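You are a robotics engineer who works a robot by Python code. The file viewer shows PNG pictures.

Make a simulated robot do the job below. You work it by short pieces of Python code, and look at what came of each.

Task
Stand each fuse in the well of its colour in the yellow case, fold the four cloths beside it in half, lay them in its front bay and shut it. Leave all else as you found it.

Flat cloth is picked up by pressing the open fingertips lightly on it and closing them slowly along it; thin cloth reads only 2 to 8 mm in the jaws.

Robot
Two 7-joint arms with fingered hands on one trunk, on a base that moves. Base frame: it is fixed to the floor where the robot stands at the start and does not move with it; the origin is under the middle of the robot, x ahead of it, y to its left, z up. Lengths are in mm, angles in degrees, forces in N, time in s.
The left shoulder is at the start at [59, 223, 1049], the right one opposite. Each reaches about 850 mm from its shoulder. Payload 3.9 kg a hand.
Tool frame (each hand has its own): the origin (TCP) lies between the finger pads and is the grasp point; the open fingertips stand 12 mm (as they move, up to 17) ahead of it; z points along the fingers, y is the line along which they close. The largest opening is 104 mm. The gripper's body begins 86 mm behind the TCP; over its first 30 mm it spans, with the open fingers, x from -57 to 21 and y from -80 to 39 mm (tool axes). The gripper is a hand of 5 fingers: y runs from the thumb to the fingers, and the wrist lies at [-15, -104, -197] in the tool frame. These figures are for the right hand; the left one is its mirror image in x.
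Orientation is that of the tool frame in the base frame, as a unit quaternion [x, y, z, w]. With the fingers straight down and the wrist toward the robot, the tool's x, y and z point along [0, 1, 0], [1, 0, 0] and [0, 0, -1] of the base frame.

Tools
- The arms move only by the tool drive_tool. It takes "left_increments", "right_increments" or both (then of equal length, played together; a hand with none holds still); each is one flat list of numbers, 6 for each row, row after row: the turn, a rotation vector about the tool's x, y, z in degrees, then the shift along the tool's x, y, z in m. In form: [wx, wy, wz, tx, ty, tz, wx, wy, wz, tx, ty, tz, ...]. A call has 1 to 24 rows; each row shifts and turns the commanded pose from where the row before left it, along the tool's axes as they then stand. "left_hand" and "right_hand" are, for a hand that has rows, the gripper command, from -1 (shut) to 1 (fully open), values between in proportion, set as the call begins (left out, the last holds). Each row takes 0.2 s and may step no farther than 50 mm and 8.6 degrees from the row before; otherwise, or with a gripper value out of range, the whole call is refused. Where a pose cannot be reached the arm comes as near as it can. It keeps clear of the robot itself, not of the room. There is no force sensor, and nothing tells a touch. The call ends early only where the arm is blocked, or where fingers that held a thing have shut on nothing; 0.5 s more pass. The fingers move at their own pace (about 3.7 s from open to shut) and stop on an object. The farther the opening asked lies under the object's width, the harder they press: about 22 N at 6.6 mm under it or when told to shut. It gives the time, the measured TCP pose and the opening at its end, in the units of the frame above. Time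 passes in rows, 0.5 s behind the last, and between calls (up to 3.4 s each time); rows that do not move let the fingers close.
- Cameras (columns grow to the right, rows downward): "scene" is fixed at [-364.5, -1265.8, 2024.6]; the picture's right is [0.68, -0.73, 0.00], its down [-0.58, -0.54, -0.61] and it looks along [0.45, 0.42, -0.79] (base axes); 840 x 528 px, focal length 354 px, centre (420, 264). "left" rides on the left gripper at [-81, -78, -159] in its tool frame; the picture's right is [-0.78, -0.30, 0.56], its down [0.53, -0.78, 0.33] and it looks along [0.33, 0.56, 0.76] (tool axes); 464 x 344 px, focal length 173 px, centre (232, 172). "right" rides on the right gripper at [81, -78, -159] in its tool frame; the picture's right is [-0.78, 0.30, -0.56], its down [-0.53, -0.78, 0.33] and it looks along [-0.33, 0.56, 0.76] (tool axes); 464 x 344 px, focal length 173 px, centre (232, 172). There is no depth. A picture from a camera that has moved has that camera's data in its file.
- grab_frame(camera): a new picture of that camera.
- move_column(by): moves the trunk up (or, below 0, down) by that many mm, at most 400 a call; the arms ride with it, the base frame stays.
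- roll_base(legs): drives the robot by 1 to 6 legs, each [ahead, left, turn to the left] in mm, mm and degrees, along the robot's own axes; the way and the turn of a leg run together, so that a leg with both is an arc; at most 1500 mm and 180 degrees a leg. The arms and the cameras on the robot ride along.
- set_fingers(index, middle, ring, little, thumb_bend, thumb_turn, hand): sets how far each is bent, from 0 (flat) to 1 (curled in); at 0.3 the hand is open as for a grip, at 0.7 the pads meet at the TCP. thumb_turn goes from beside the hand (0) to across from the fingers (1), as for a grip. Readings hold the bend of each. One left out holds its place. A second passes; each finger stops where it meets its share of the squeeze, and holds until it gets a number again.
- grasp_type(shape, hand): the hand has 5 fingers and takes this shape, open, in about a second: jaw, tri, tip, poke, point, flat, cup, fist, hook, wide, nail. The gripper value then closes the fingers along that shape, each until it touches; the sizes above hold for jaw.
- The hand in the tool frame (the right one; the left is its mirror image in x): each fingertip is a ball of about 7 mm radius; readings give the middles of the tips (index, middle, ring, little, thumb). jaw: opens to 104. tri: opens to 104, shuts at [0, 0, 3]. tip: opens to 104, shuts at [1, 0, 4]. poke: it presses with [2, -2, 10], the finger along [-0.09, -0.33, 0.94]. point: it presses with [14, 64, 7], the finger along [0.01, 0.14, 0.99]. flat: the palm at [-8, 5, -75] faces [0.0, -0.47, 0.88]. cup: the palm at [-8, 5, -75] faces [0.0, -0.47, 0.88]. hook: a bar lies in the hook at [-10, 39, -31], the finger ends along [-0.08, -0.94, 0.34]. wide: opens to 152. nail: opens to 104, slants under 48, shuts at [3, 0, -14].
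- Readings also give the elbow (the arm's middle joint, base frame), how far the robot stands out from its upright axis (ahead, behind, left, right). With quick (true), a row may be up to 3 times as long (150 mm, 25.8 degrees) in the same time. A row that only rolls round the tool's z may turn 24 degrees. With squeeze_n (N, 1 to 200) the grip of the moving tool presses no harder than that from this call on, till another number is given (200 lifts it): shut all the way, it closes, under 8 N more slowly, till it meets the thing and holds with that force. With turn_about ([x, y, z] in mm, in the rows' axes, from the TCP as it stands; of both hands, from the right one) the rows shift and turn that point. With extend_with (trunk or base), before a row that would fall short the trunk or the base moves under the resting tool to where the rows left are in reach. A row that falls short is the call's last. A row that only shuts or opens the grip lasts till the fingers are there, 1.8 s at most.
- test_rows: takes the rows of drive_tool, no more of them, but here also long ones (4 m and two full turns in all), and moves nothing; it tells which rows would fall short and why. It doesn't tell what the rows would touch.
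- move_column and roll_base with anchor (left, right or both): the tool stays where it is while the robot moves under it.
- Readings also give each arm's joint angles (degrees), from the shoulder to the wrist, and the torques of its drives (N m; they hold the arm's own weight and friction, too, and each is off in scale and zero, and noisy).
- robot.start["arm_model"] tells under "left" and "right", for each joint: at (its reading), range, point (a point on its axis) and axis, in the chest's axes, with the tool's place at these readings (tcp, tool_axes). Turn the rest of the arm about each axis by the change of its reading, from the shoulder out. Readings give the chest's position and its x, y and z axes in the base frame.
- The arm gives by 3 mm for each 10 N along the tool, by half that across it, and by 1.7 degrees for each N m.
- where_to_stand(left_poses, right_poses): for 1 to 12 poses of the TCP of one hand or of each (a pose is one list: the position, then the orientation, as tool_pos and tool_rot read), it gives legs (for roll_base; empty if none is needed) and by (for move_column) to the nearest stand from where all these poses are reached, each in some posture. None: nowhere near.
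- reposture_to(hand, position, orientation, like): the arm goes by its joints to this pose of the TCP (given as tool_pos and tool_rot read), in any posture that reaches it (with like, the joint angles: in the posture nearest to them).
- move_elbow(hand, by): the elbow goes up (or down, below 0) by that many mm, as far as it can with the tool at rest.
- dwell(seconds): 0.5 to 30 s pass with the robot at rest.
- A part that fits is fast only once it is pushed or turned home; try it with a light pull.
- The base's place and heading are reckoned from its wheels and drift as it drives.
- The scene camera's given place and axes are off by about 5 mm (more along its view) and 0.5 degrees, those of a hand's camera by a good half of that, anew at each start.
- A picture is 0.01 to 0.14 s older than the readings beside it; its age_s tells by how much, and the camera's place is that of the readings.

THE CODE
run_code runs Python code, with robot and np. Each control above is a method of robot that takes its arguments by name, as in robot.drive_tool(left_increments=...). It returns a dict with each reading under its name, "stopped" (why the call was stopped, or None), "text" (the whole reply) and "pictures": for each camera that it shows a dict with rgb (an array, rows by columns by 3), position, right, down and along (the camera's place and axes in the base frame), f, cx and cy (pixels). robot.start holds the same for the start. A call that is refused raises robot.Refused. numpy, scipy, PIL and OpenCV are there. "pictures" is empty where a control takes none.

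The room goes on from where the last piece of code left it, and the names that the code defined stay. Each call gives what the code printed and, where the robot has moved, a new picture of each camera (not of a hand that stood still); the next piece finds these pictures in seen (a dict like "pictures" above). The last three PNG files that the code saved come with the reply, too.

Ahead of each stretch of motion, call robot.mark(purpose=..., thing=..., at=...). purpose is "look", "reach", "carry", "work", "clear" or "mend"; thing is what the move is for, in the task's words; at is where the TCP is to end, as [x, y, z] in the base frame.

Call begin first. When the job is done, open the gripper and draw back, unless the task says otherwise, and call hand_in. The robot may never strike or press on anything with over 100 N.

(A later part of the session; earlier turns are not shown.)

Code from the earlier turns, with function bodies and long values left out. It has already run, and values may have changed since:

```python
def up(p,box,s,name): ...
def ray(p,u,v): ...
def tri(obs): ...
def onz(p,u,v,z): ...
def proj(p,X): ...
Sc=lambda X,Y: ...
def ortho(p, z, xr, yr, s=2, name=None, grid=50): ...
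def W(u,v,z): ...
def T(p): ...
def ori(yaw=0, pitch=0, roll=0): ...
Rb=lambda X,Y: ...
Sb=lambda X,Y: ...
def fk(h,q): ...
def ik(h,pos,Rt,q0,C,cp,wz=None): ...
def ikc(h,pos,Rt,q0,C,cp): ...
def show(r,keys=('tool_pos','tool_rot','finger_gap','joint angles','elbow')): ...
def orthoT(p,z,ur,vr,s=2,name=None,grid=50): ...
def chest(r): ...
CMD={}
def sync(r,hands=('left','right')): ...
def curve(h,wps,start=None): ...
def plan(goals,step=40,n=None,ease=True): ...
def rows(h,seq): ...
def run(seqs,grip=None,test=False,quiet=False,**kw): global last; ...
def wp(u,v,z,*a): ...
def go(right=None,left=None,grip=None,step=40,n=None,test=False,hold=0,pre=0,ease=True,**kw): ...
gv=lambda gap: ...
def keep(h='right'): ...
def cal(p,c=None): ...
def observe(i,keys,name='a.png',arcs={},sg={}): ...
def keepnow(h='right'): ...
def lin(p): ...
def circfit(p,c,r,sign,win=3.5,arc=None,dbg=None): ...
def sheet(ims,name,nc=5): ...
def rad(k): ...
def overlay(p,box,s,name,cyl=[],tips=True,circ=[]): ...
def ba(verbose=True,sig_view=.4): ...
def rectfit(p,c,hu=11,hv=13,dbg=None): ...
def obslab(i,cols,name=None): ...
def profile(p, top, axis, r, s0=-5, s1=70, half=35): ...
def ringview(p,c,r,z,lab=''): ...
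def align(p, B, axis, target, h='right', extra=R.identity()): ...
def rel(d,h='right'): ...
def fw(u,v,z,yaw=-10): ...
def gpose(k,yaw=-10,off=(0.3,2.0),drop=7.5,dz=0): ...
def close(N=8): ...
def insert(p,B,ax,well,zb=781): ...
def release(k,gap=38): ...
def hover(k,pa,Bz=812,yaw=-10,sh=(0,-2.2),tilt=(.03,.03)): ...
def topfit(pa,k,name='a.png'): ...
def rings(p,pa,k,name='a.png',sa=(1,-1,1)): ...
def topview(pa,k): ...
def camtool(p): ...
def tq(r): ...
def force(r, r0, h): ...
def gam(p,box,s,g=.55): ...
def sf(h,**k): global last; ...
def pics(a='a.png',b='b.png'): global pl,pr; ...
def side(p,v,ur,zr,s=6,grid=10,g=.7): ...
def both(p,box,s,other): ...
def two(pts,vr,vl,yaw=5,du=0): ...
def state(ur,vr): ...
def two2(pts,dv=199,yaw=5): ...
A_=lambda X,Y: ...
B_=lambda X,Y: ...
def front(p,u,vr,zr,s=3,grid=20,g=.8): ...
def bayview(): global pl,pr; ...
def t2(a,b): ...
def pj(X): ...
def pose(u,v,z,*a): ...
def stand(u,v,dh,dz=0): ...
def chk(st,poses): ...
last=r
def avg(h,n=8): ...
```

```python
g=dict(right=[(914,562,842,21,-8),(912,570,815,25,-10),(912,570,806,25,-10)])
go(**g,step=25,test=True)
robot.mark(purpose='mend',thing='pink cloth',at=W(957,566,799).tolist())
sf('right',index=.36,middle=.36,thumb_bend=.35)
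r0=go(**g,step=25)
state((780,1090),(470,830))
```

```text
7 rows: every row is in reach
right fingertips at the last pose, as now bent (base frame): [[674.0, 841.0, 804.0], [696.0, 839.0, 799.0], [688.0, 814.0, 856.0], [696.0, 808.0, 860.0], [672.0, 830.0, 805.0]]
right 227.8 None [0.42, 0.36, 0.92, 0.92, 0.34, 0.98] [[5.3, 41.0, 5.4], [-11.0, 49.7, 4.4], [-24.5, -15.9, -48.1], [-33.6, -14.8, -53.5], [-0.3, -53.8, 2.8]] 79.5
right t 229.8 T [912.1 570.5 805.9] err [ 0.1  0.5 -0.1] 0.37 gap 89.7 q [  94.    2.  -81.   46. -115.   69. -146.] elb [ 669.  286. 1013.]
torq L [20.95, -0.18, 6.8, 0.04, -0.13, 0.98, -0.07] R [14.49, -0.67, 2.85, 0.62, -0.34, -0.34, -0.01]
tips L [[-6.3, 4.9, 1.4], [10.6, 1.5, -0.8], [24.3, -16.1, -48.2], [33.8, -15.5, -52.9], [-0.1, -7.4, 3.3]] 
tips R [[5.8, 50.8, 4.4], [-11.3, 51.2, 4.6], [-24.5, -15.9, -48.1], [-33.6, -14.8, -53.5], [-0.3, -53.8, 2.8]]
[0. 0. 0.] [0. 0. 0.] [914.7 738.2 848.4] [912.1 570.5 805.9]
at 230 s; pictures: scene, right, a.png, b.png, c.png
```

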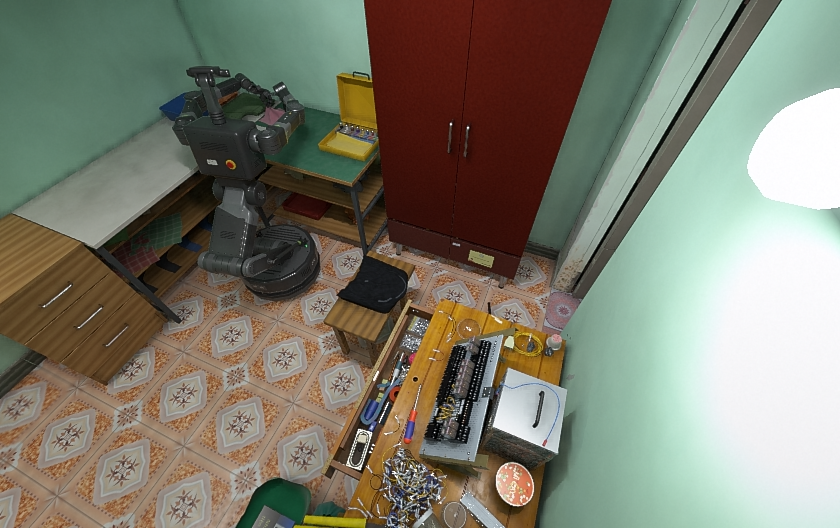

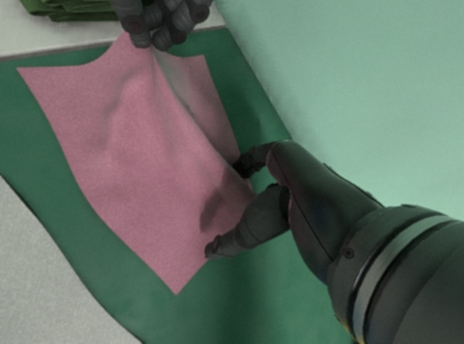

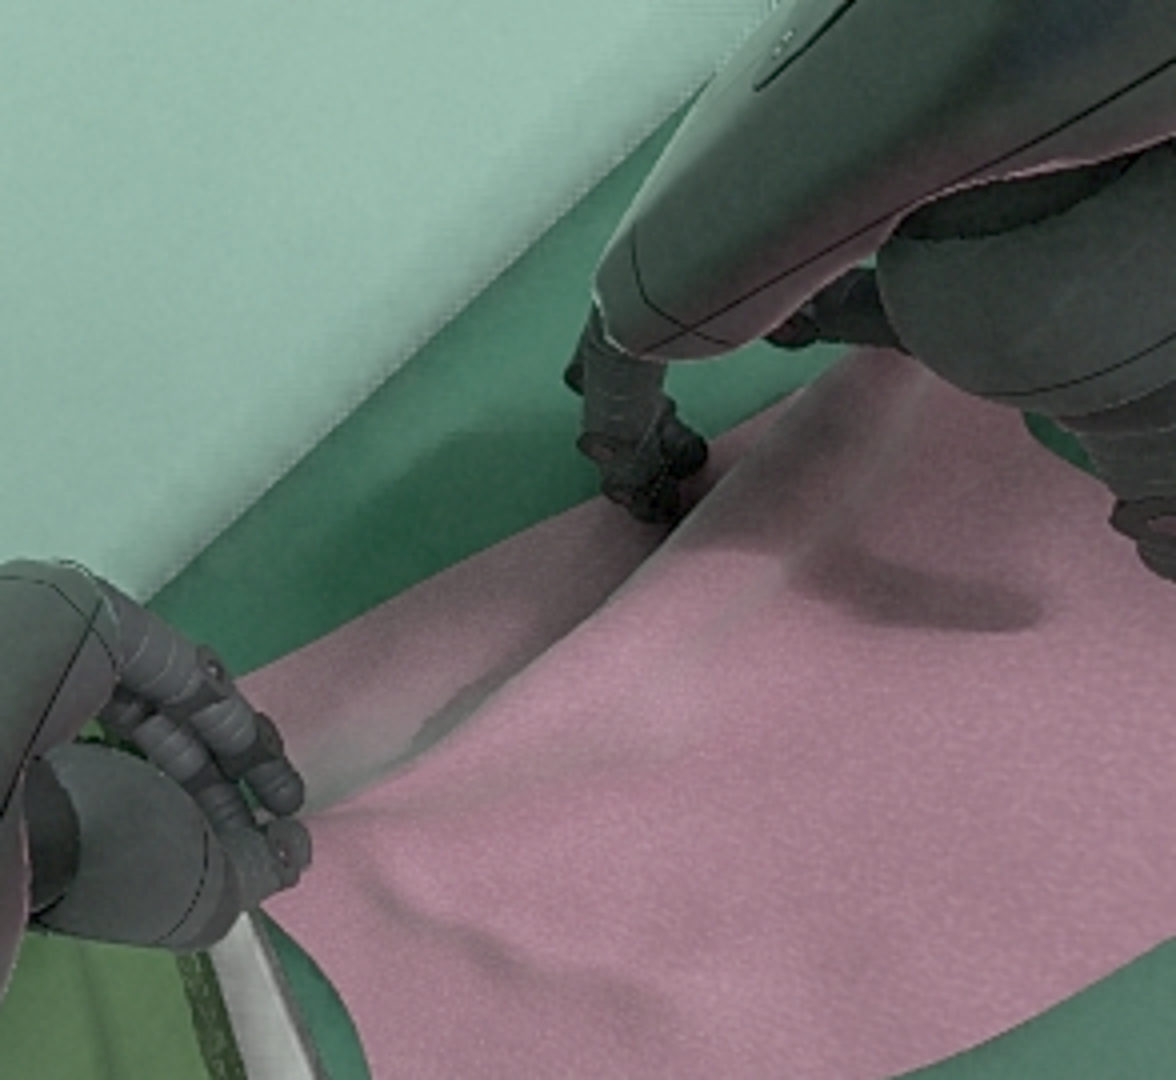

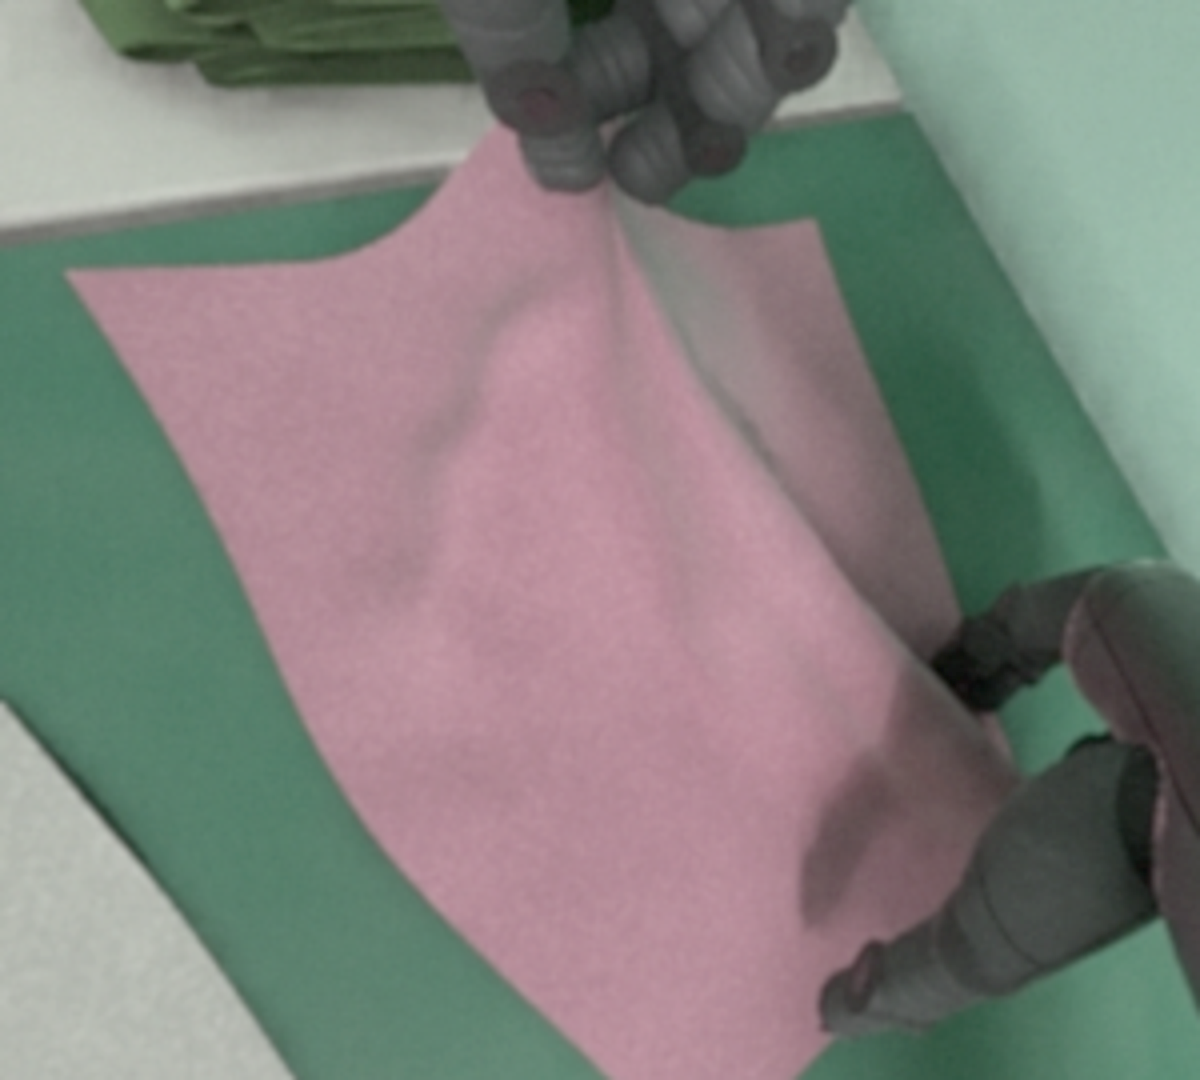

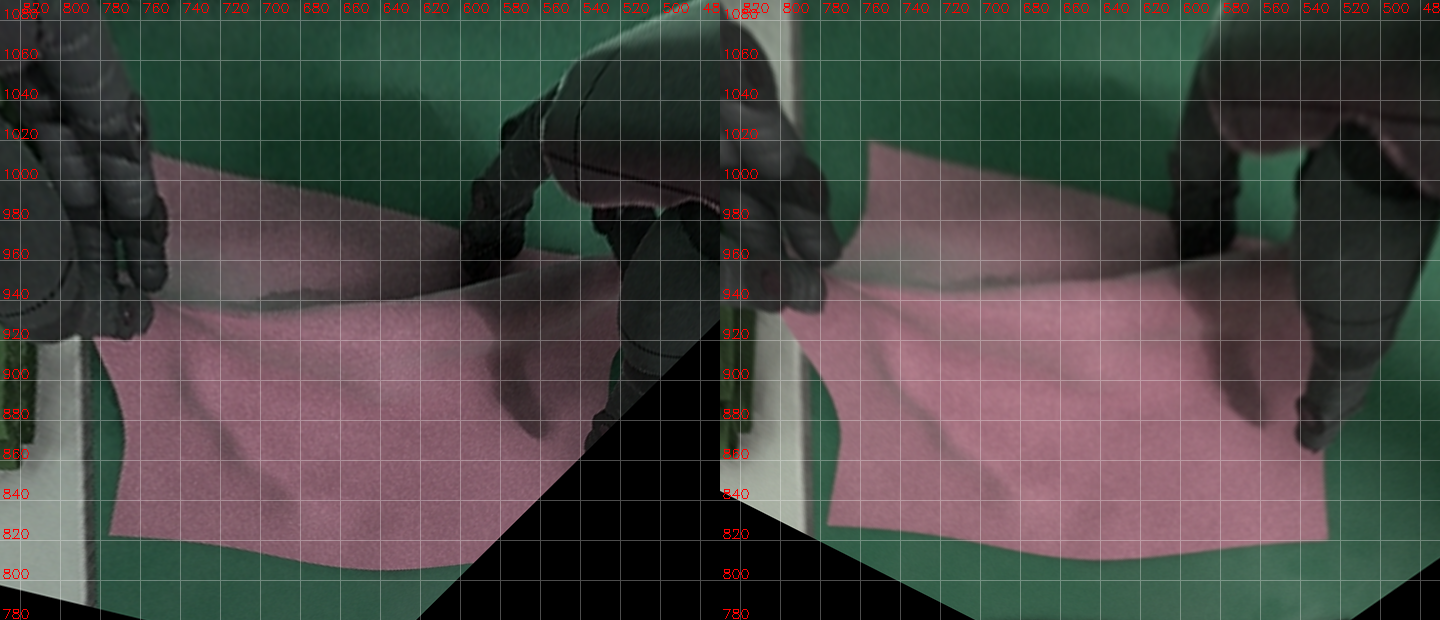

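```python
def tipw(u,v,z,yaw,pitch,tip=np.array([-2.7,51,4.5])):
    p=np.array([u,v,z])-T(ori(yaw,pitch).apply(tip));return (*p,yaw,pitch)
a=tipw(957,590,787,25,-10);b=tipw(1005,584,787,25,-6)
print(a,b)
go(right=[a,b],step=10,test=True)
go(right=[a],n=2)
print(force(last,r0,'right'))
go(right=[b],n=7)
state((780,1090),(470,830))
```

```text
(np.float64(911.0476491238687), np.float64(571.5511872574332), np.float64(800.2876919495684), 25, -10) (np.float64(958.3167481686327), np.float64(565.2103625446538), np.float64(796.8063001558075), 25, -6)
7 rows: every row is in reach
right fingertips at the last pose, as now bent (base frame): [[754.0, 886.0, 787.0], [767.0, 874.0, 787.0], [731.0, 822.0, 846.0], [739.0, 816.0, 851.0], [683.0, 809.0, 799.0]]
right t 230.5 T [911.9 571.9 801.6] err [0.8 0.3 1.3] 0.27 gap 89.7 q [  94.    1.  -81.   45. -116.   69. -146.] elb [ 669.  287. 1010.]
[0.9 0.2 1.9]
right t 232.4 T [958.5 566.8 797.6] err [0.1 1.6 0.8] 0.23 gap 89.5 q [  94.   -4.  -80.   30. -114.   61. -156.] elb [ 661.  313. 1012.]
torq L [21.51, 0.36, 6.63, 0.28, -0.31, 0.83, -0.03] R [14.06, 0.52, 1.78, -0.38, -0.53, -0.38, -0.13]
tips L [[-6.3, 4.9, 1.4], [10.6, 1.5, -0.8], [24.3, -16.1, -48.2], [33.8, -15.5, -52.9], [-0.1, -7.4, 3.3]] 
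tips R [[5.8, 50.8, 4.4], [-9.4, 48.2, 4.0], [-24.5, -15.9, -48.1], [-33.6, -14.8, -53.5], [-0.3, -53.8, 2.8]]
[ 2.  -0.5 -1.2] [-2.1  0.9  1.6] [914.8 737.9 848.1] [958.5 566.8 797.6]
at 232 s; pictures: scene, right, a.png, b.png, c.png
```

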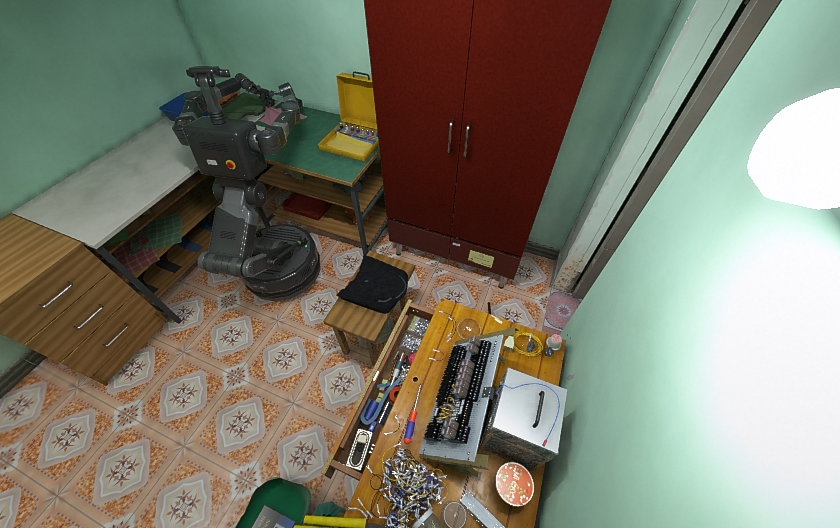

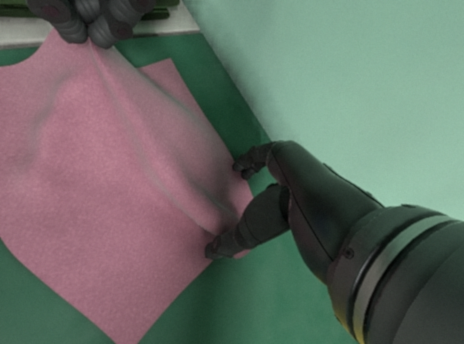

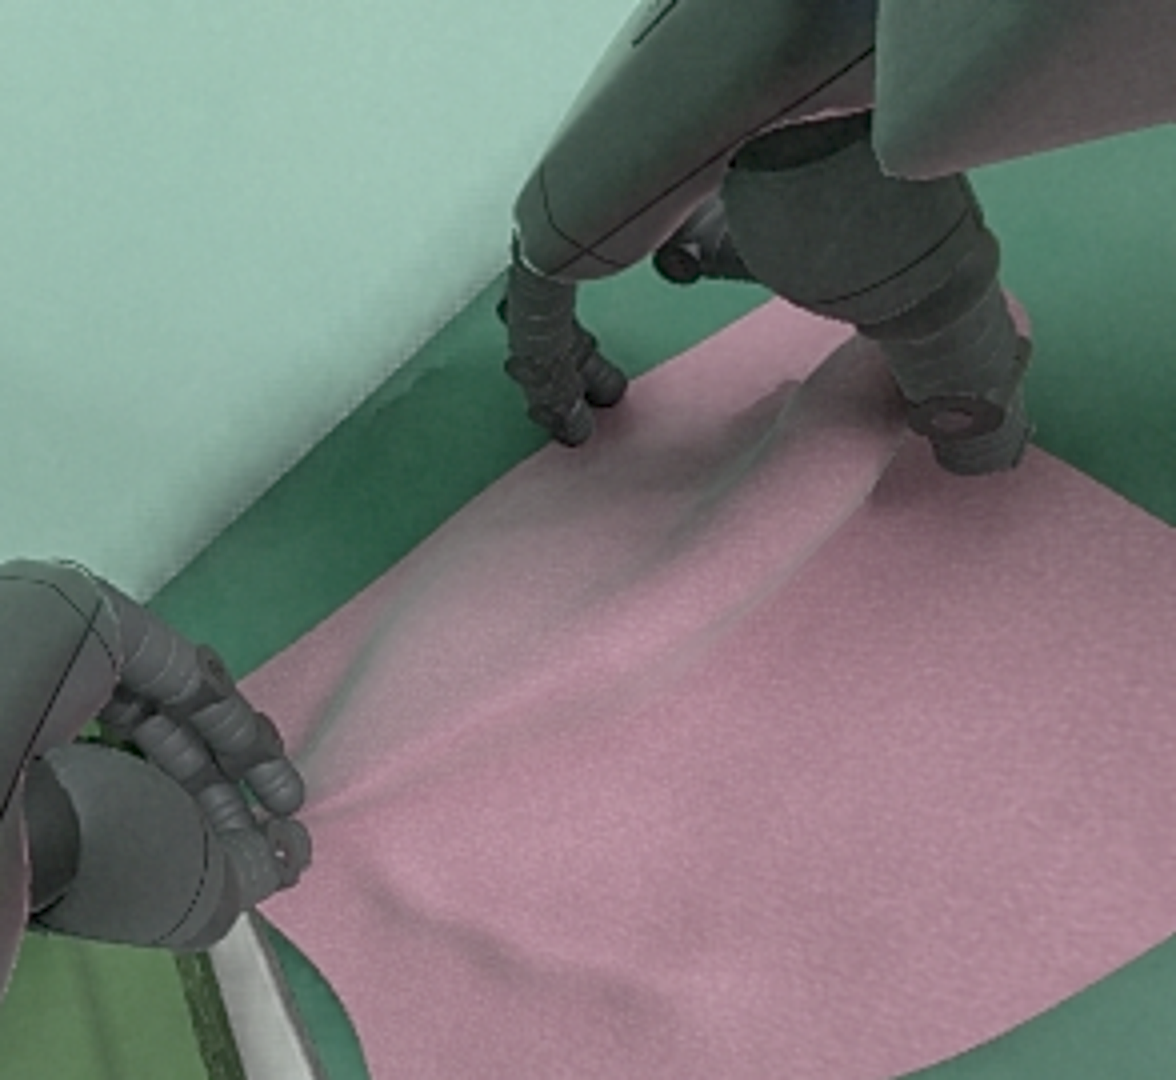

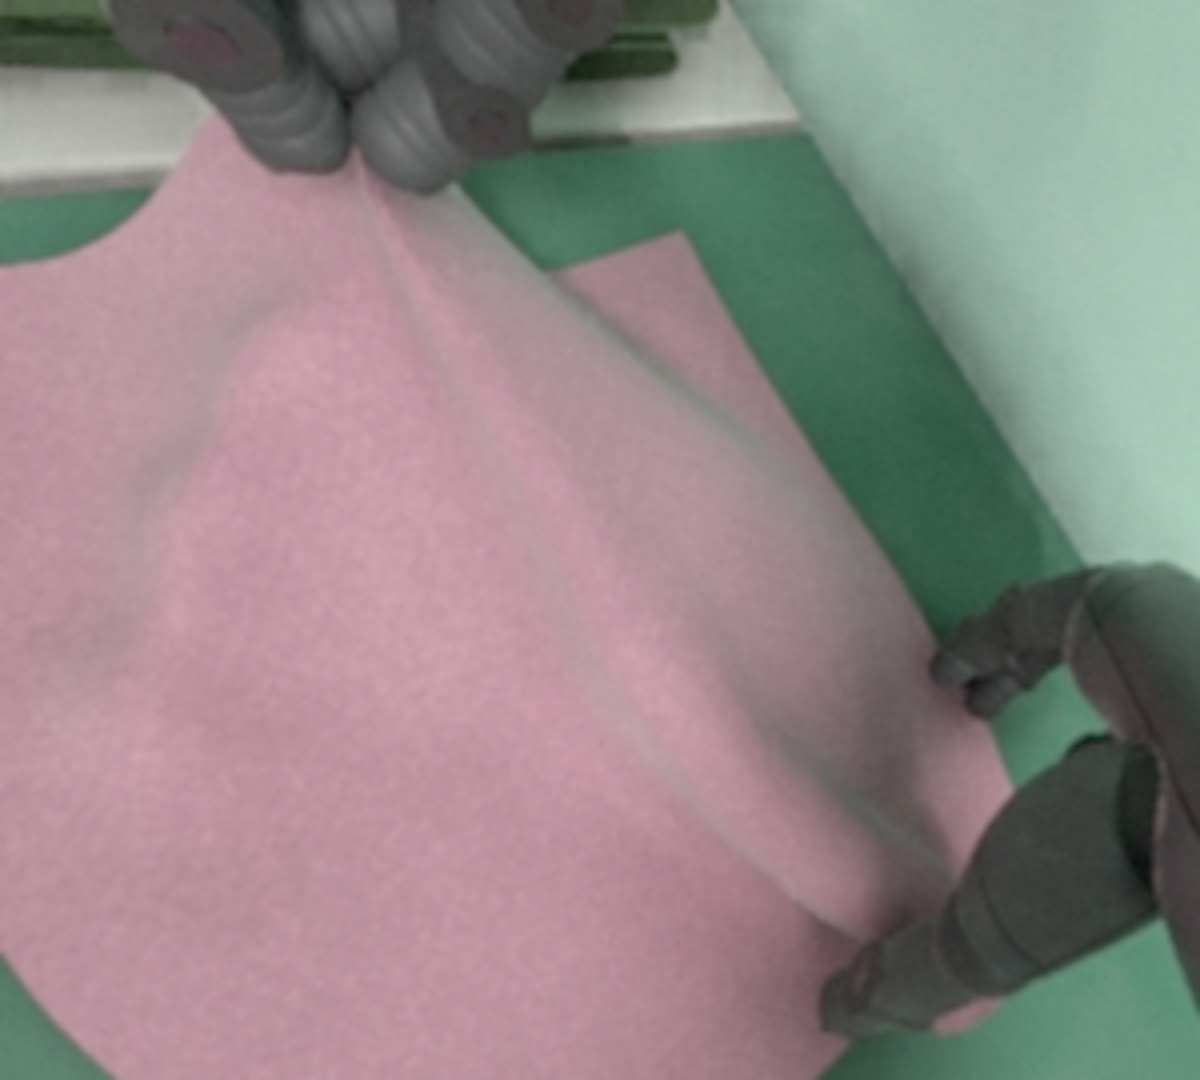

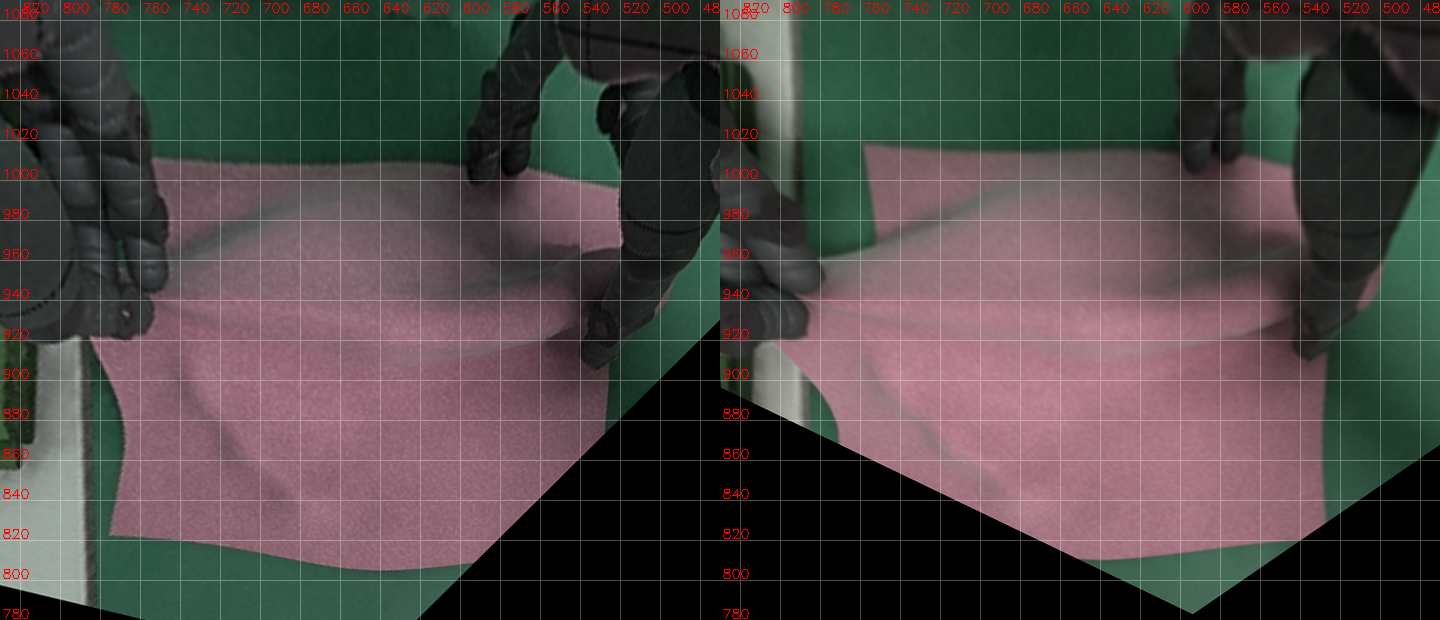

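```python
w1=tipw(1000,578,803,26,-8);w2=tipw(982,549,801,30,-10);a=tipw(979,545,786.6,30,-10);b=tipw(1030,538,786.4,30,-8)
go(right=[w1,w2,a,b],left=[(916,738,835,-5,.6),(917,738,820,-5,.6),(918,738,812,-5,.6),(918,738,811,-5,.6)],step=12,test=True)
go(right=[w1,w2,a],left=[(916,738,835,-5,.6),(917,738,820,-5,.6),(918,738,812,-5,.6)],step=12)
print(force(last,r0,'right'))
go(right=[b],n=7)
state((780,1090),(470,830))
```

```text
12 rows: right hand would fall short: row 12 (row 12: joint 7 at its end (1 is at the shoulder); short by 5.0 mm and 0.0 degrees; another posture of the arm reaches the last pose; with extend_with the robot looks for a place from which the rows are in reach)
left fingertips at the last pose, as now bent (base frame): [[634.0, 992.0, 809.0], [626.0, 1007.0, 812.0], [606.0, 1016.0, 859.0], [604.0, 1026.0, 864.0], [620.0, 995.0, 808.0]]
right fingertips at the last pose, as now bent (base frame): [[792.0, 850.0, 787.0], [802.0, 837.0, 787.0], [776.0, 786.0, 848.0], [785.0, 780.0, 852.0], [729.0, 768.0, 802.0]]
left t 234.1 T [918.1 738.1 812.3] err [0.1 0.1 0.3] 0.24 gap 0.0 q [ 96.  27. -88.  58.  77. -52.  16.] elb [ 516.  832. 1022.]
right t 234.1 T [935.3 523.5 801.5] err [0.5 0.9 1.6] 0.41 gap 89.5 q [  94.    8.  -82.   48. -110.   66. -156.] elb [ 677.  249. 1012.]
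[0.1 1.6 0.5]
right t 236.0 T [981.1 517.4 799.3] err [-4.4  2.   1.3] 0.33 gap 89.4 q [  98.   -1.  -94.   23.  -91.   57. -172.] elb [ 667.  299. 1030.]
torq L [21.35, 0.21, 6.43, 0.65, -0.25, 0.83, 0.02] R [14.2, 1.38, 1.22, -1.78, -0.5, -0.41, -0.04]
tips L [[-6.3, 4.9, 1.4], [10.6, 1.5, -0.8], [24.3, -16.1, -48.2], [33.8, -15.5, -52.9], [-0.1, -7.4, 3.3]] 
tips R [[5.8, 50.8, 4.4], [-10.5, 46.7, 4.2], [-24.5, -15.9, -48.1], [-33.6, -14.8, -53.5], [-0.3, -53.8, 2.8]]
[ 2.9 -0.  -1.3] [-3.9  2.1  1.9] [918.  737.7 812.2] [981.1 517.4 799.3]
at 236 s; pictures: scene, right, left, a.png, b.png, c.png
```

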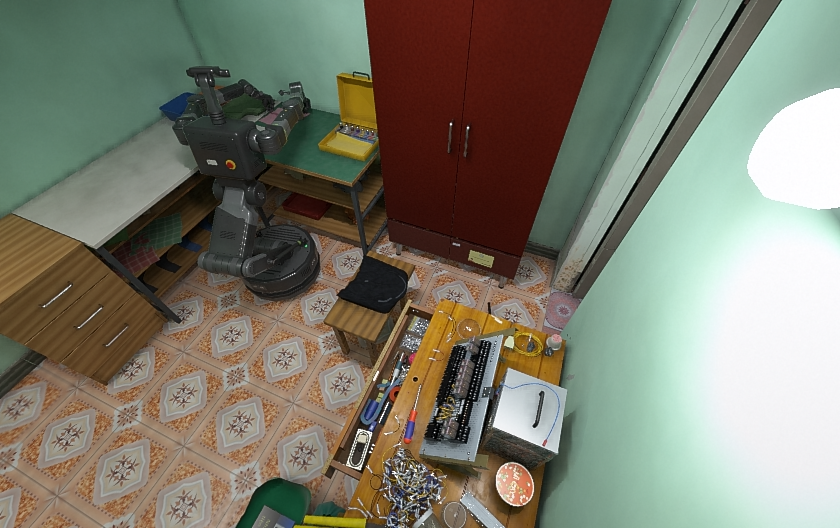

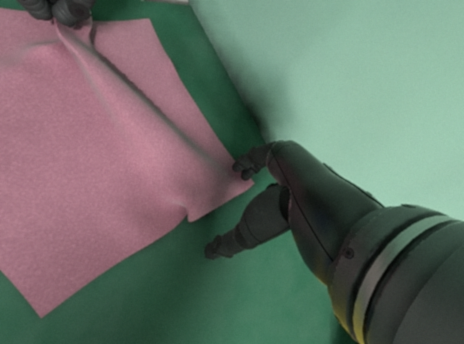

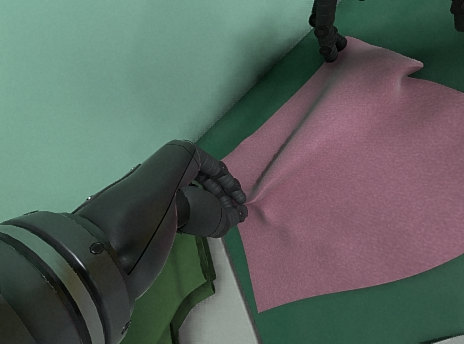

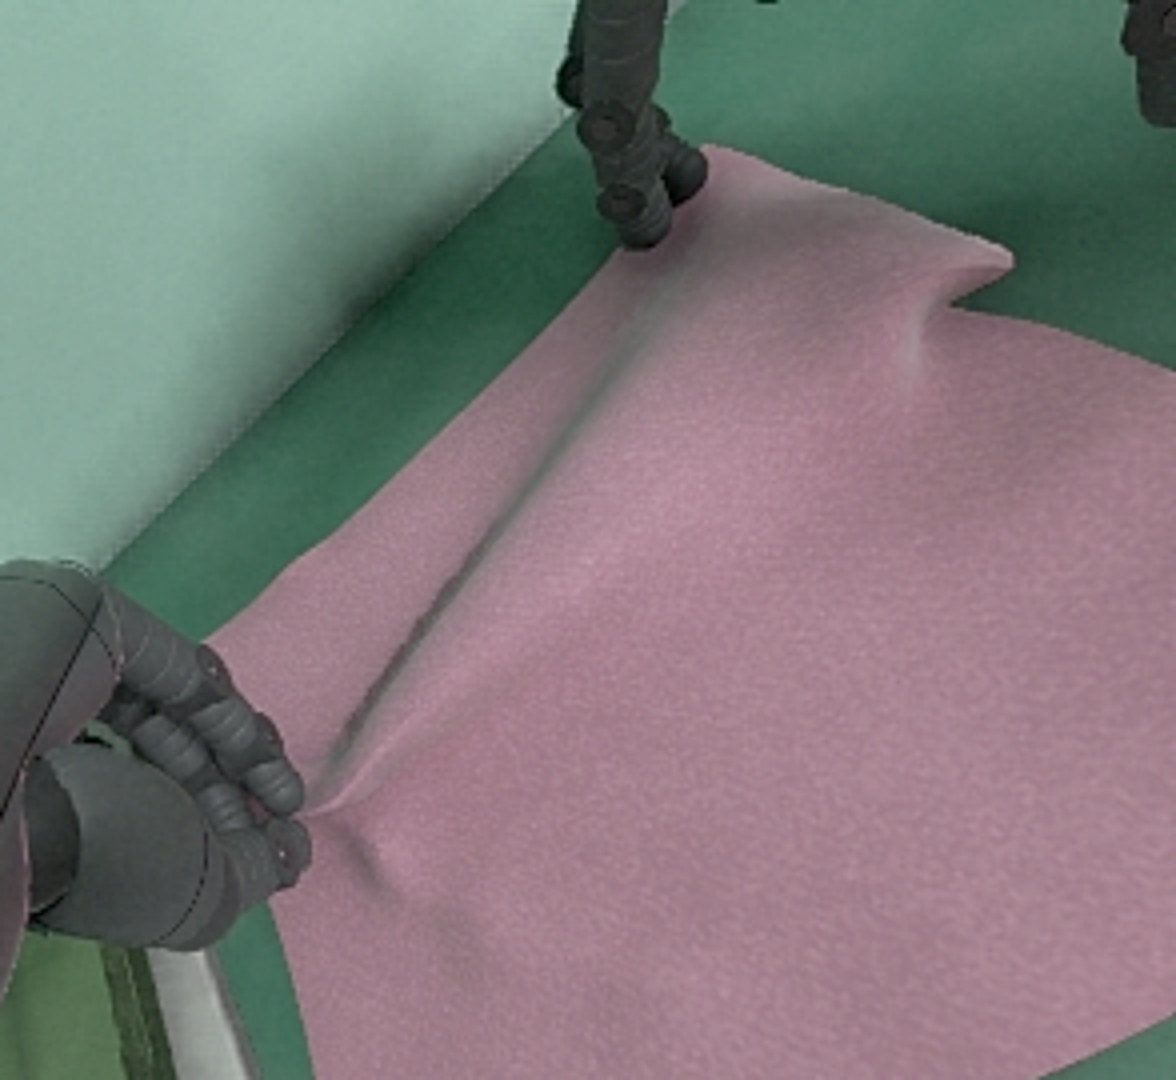

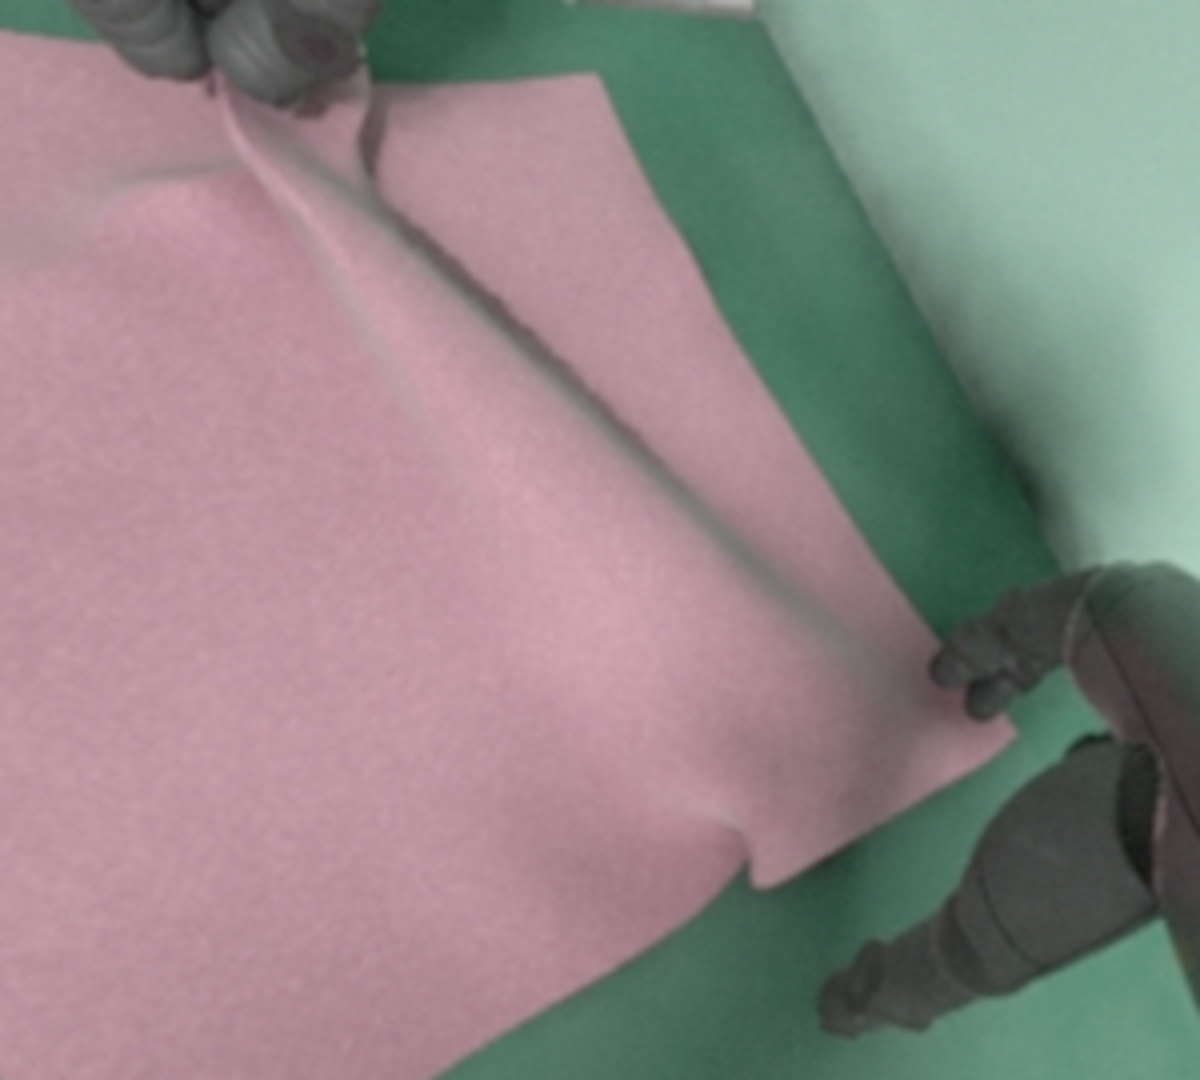

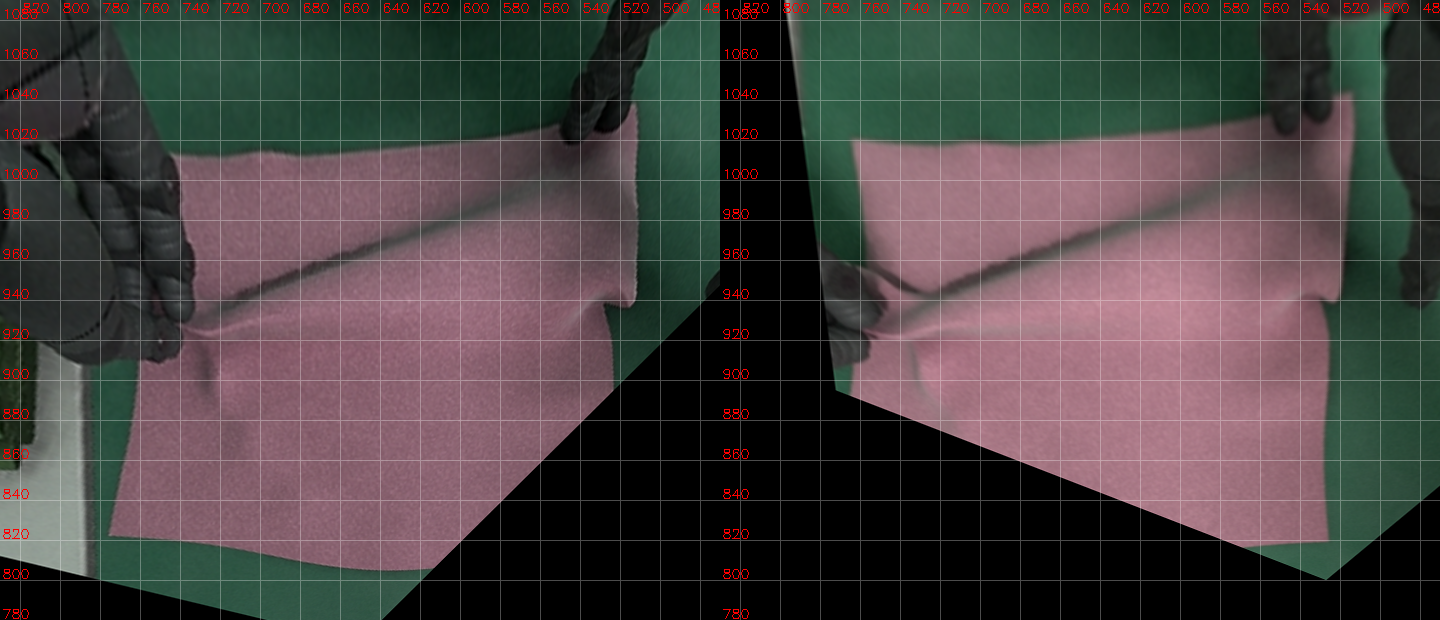

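```python
robot.mark(purpose='mend',thing='pink cloth',at=W(916,553,791).tolist())
go(right=[(972,520,820,26,-6),(916,553,826,5,-.5)],step=25)
sf('right',index=.45,middle=.45,thumb_bend=.68)
r0=go(right=[(916,553,799,5,-.5)],n=3)
r=go(right=[(916,553,790.6,5,-.5)],n=2)
state((780,1090),(470,830))
```

```text
right t 237.7 T [911.6 553.8 826. ] err [-4.4  0.8 -0. ] 0.42 gap 89.5 q [ 107.    6. -107.   62. -112.   65. -106.] elb [ 675.  262. 1079.]
right 238.9 None [0.45, 0.45, 0.92, 0.92, 0.68, 1.0] [[5.9, 39.7, 4.2], [-12.1, 40.5, 3.6], [-24.5, -15.9, -48.1], [-33.6, -14.8, -53.5], [-0.1, -11.4, 3.5]] 35.9
right t 239.9 T [911.6 553.9 798.9] err [-4.4  0.9 -0.1] 0.23 gap 35.5 q [ 105.    5. -108.   62. -114.   63. -105.] elb [ 676.  263. 1064.]
right t 240.7 T [911.2 553.6 792.9] err [-4.8  0.6  2.3] 0.29 gap 35.5 q [ 104.    5. -108.   62. -114.   63. -104.] elb [ 676.  264. 1061.]
torq L [20.34, -0.85, 6.59, 0.07, -0.1, 0.99, -0.08] R [11.92, -0.47, 2.6, -1.9, -0.21, -0.18, -0.02]
tips L [[-6.3, 4.9, 1.4], [10.6, 1.5, -0.8], [24.3, -16.1, -48.2], [33.8, -15.5, -52.9], [-0.1, -7.4, 3.3]] 
tips R [[6.6, 38.7, 4.1], [-11.4, 39.0, 4.2], [-24.5, -15.9, -48.1], [-33.6, -14.8, -53.5], [-0.1, -11.4, 3.5]]
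[-2.6  0.4  1.8] [ 0.1 -0.2  3.3] [917.8 738.  812.6] [911.2 553.6 792.9]
at 241 s; pictures: scene, right, a.png, b.png, c.png
```

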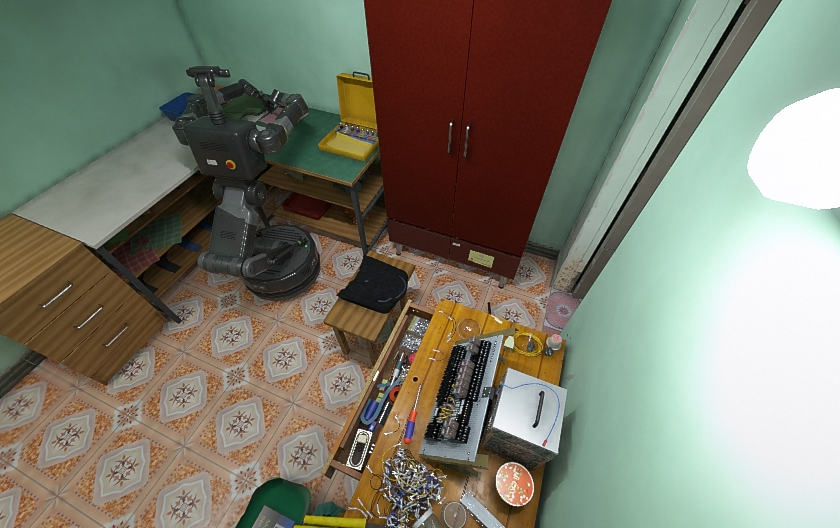

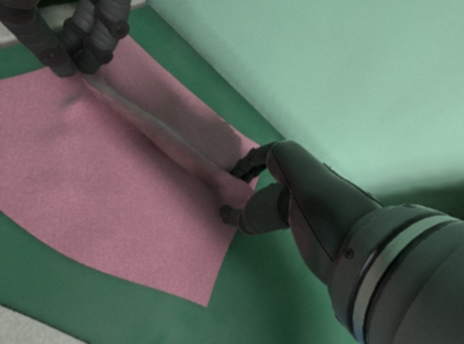

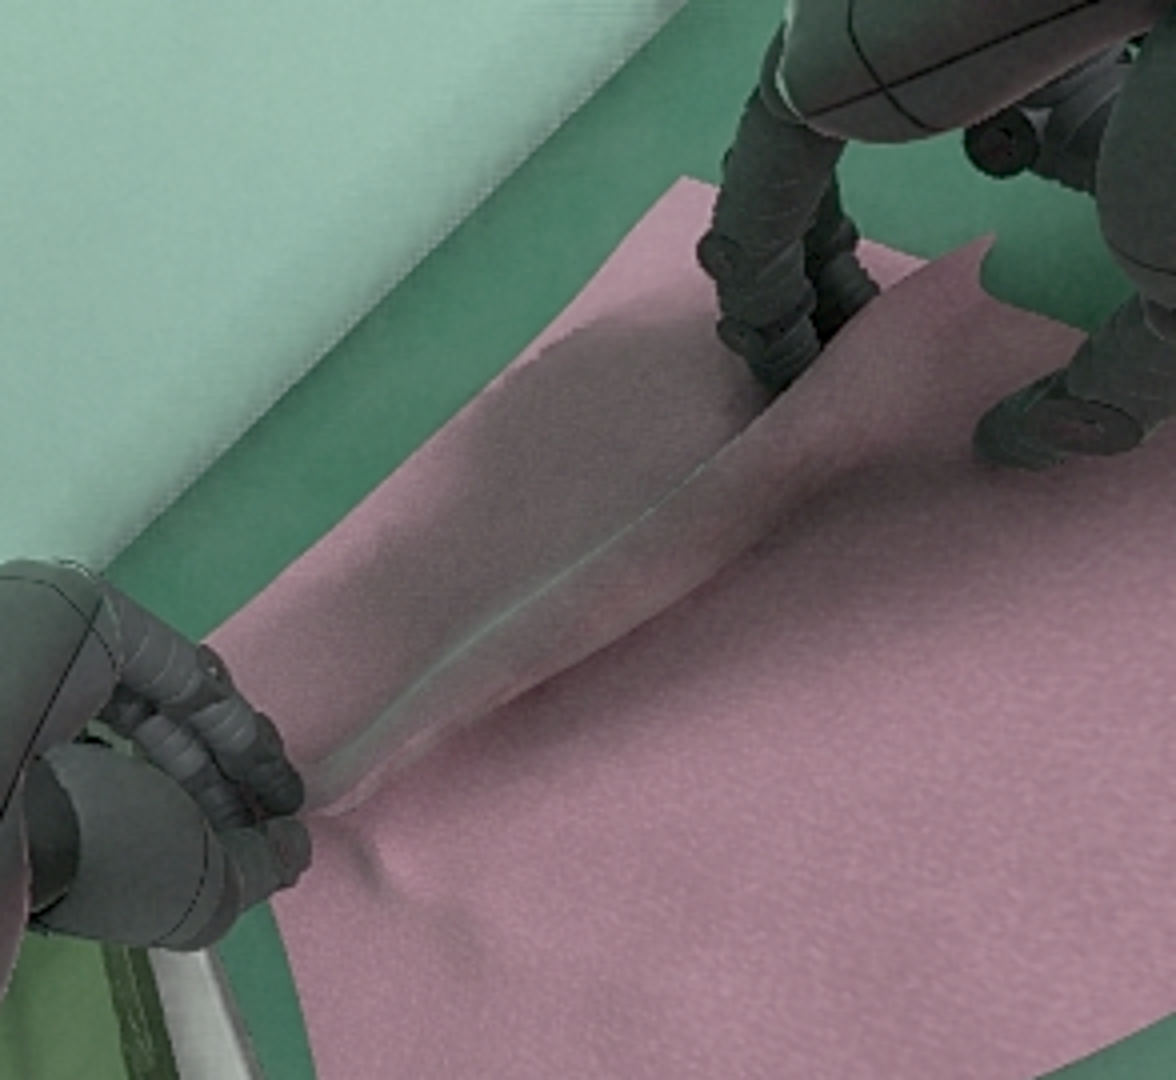

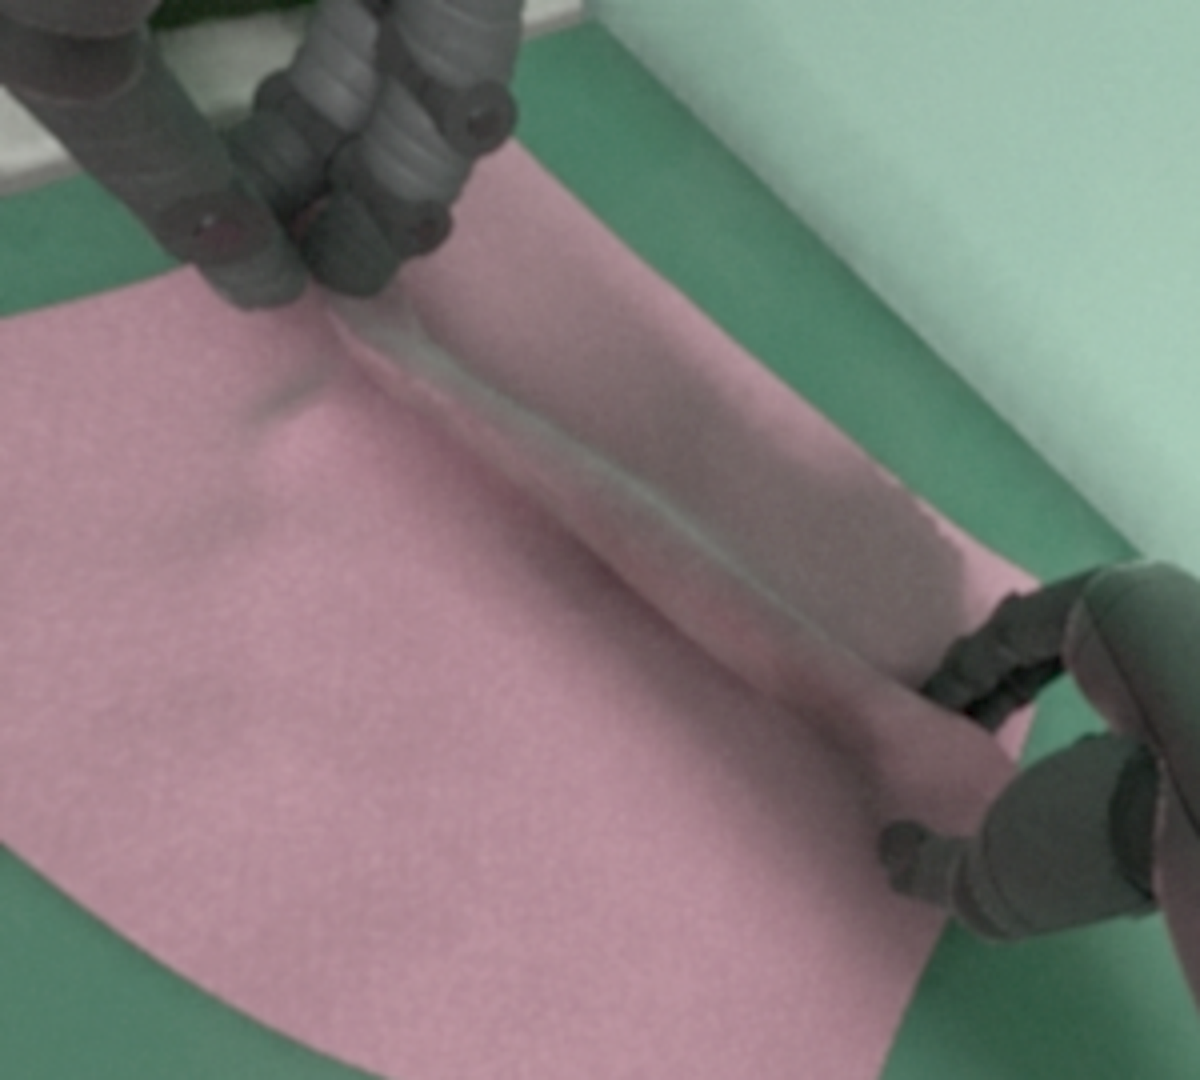

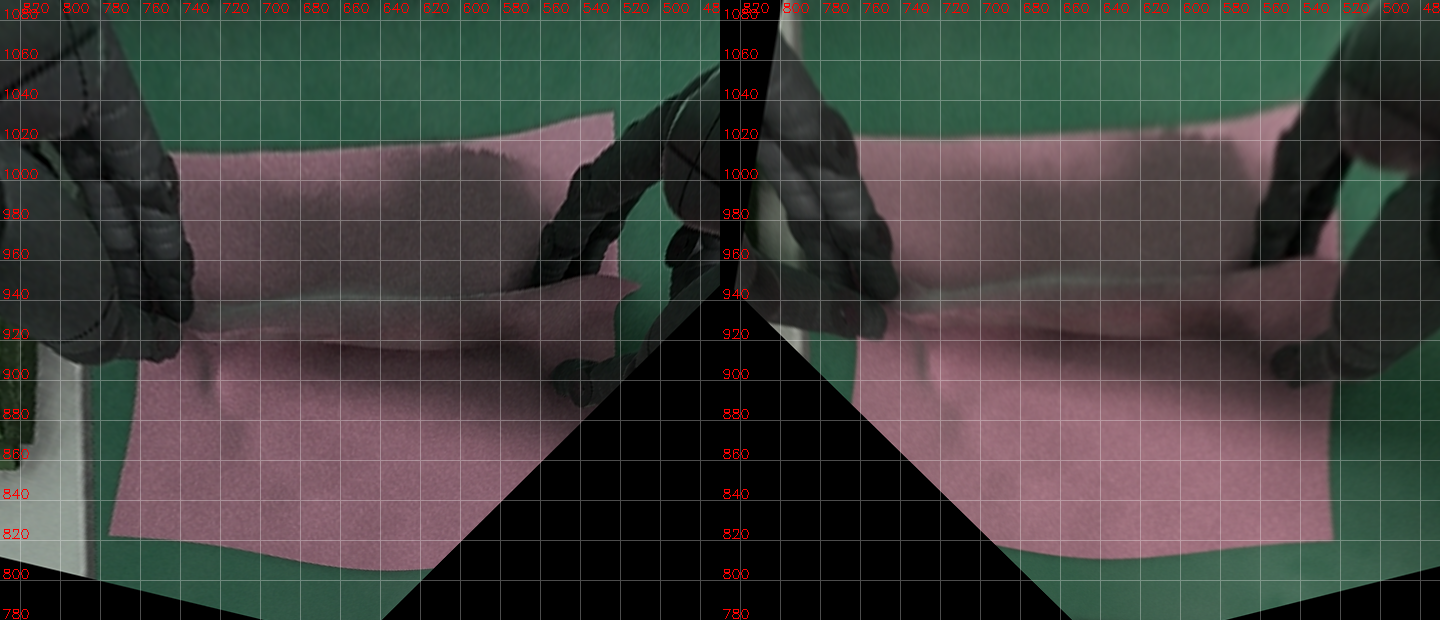

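```python
CMD['right']=(CMD['right'][0]+W(-4.5,.6,0),CMD['right'][1])
r=go(right=[(911.5,553.6,791.6,5,-.5)],n=1)
sf('right',index=.58,middle=.58)
state((780,1090),(470,830))
```

```text
right t 241.0 T [911.3 553.6 793. ] err [-0.2 -0.   1.4] 0.29 gap 35.7 q [ 104.    5. -108.   62. -114.   63. -104.] elb [ 676.  264. 1061.]
right 241.9 None [0.56, 0.56, 0.92, 0.92, 0.68, 1.0] [[5.6, 24.8, 4.0], [-11.1, 26.5, 3.9], [-24.5, -15.9, -48.1], [-33.6, -14.8, -53.5], [-0.1, -11.4, 3.5]] 21.4
torq L [21.22, -0.13, 6.61, 0.43, -0.14, 0.92, -0.06] R [12.42, 0.07, 3.33, -1.26, 0.2, 0.05, -0.1]
tips L [[-6.3, 4.9, 1.4], [10.6, 1.5, -0.8], [24.3, -16.1, -48.2], [33.8, -15.5, -52.9], [-0.1, -7.4, 3.3]] 
tips R [[5.6, 24.8, 4.0], [-11.1, 26.5, 3.9], [-24.5, -15.9, -48.1], [-33.6, -14.8, -53.5], [-0.1, -11.4, 3.5]]
[ 0.3 -0.1 -0.3] [3.7 2.3 0.6] [918.1 738.1 812.1] [912.2 553.5 793.1]
at 242 s; pictures: scene, right, a.png, b.png, c.png
```

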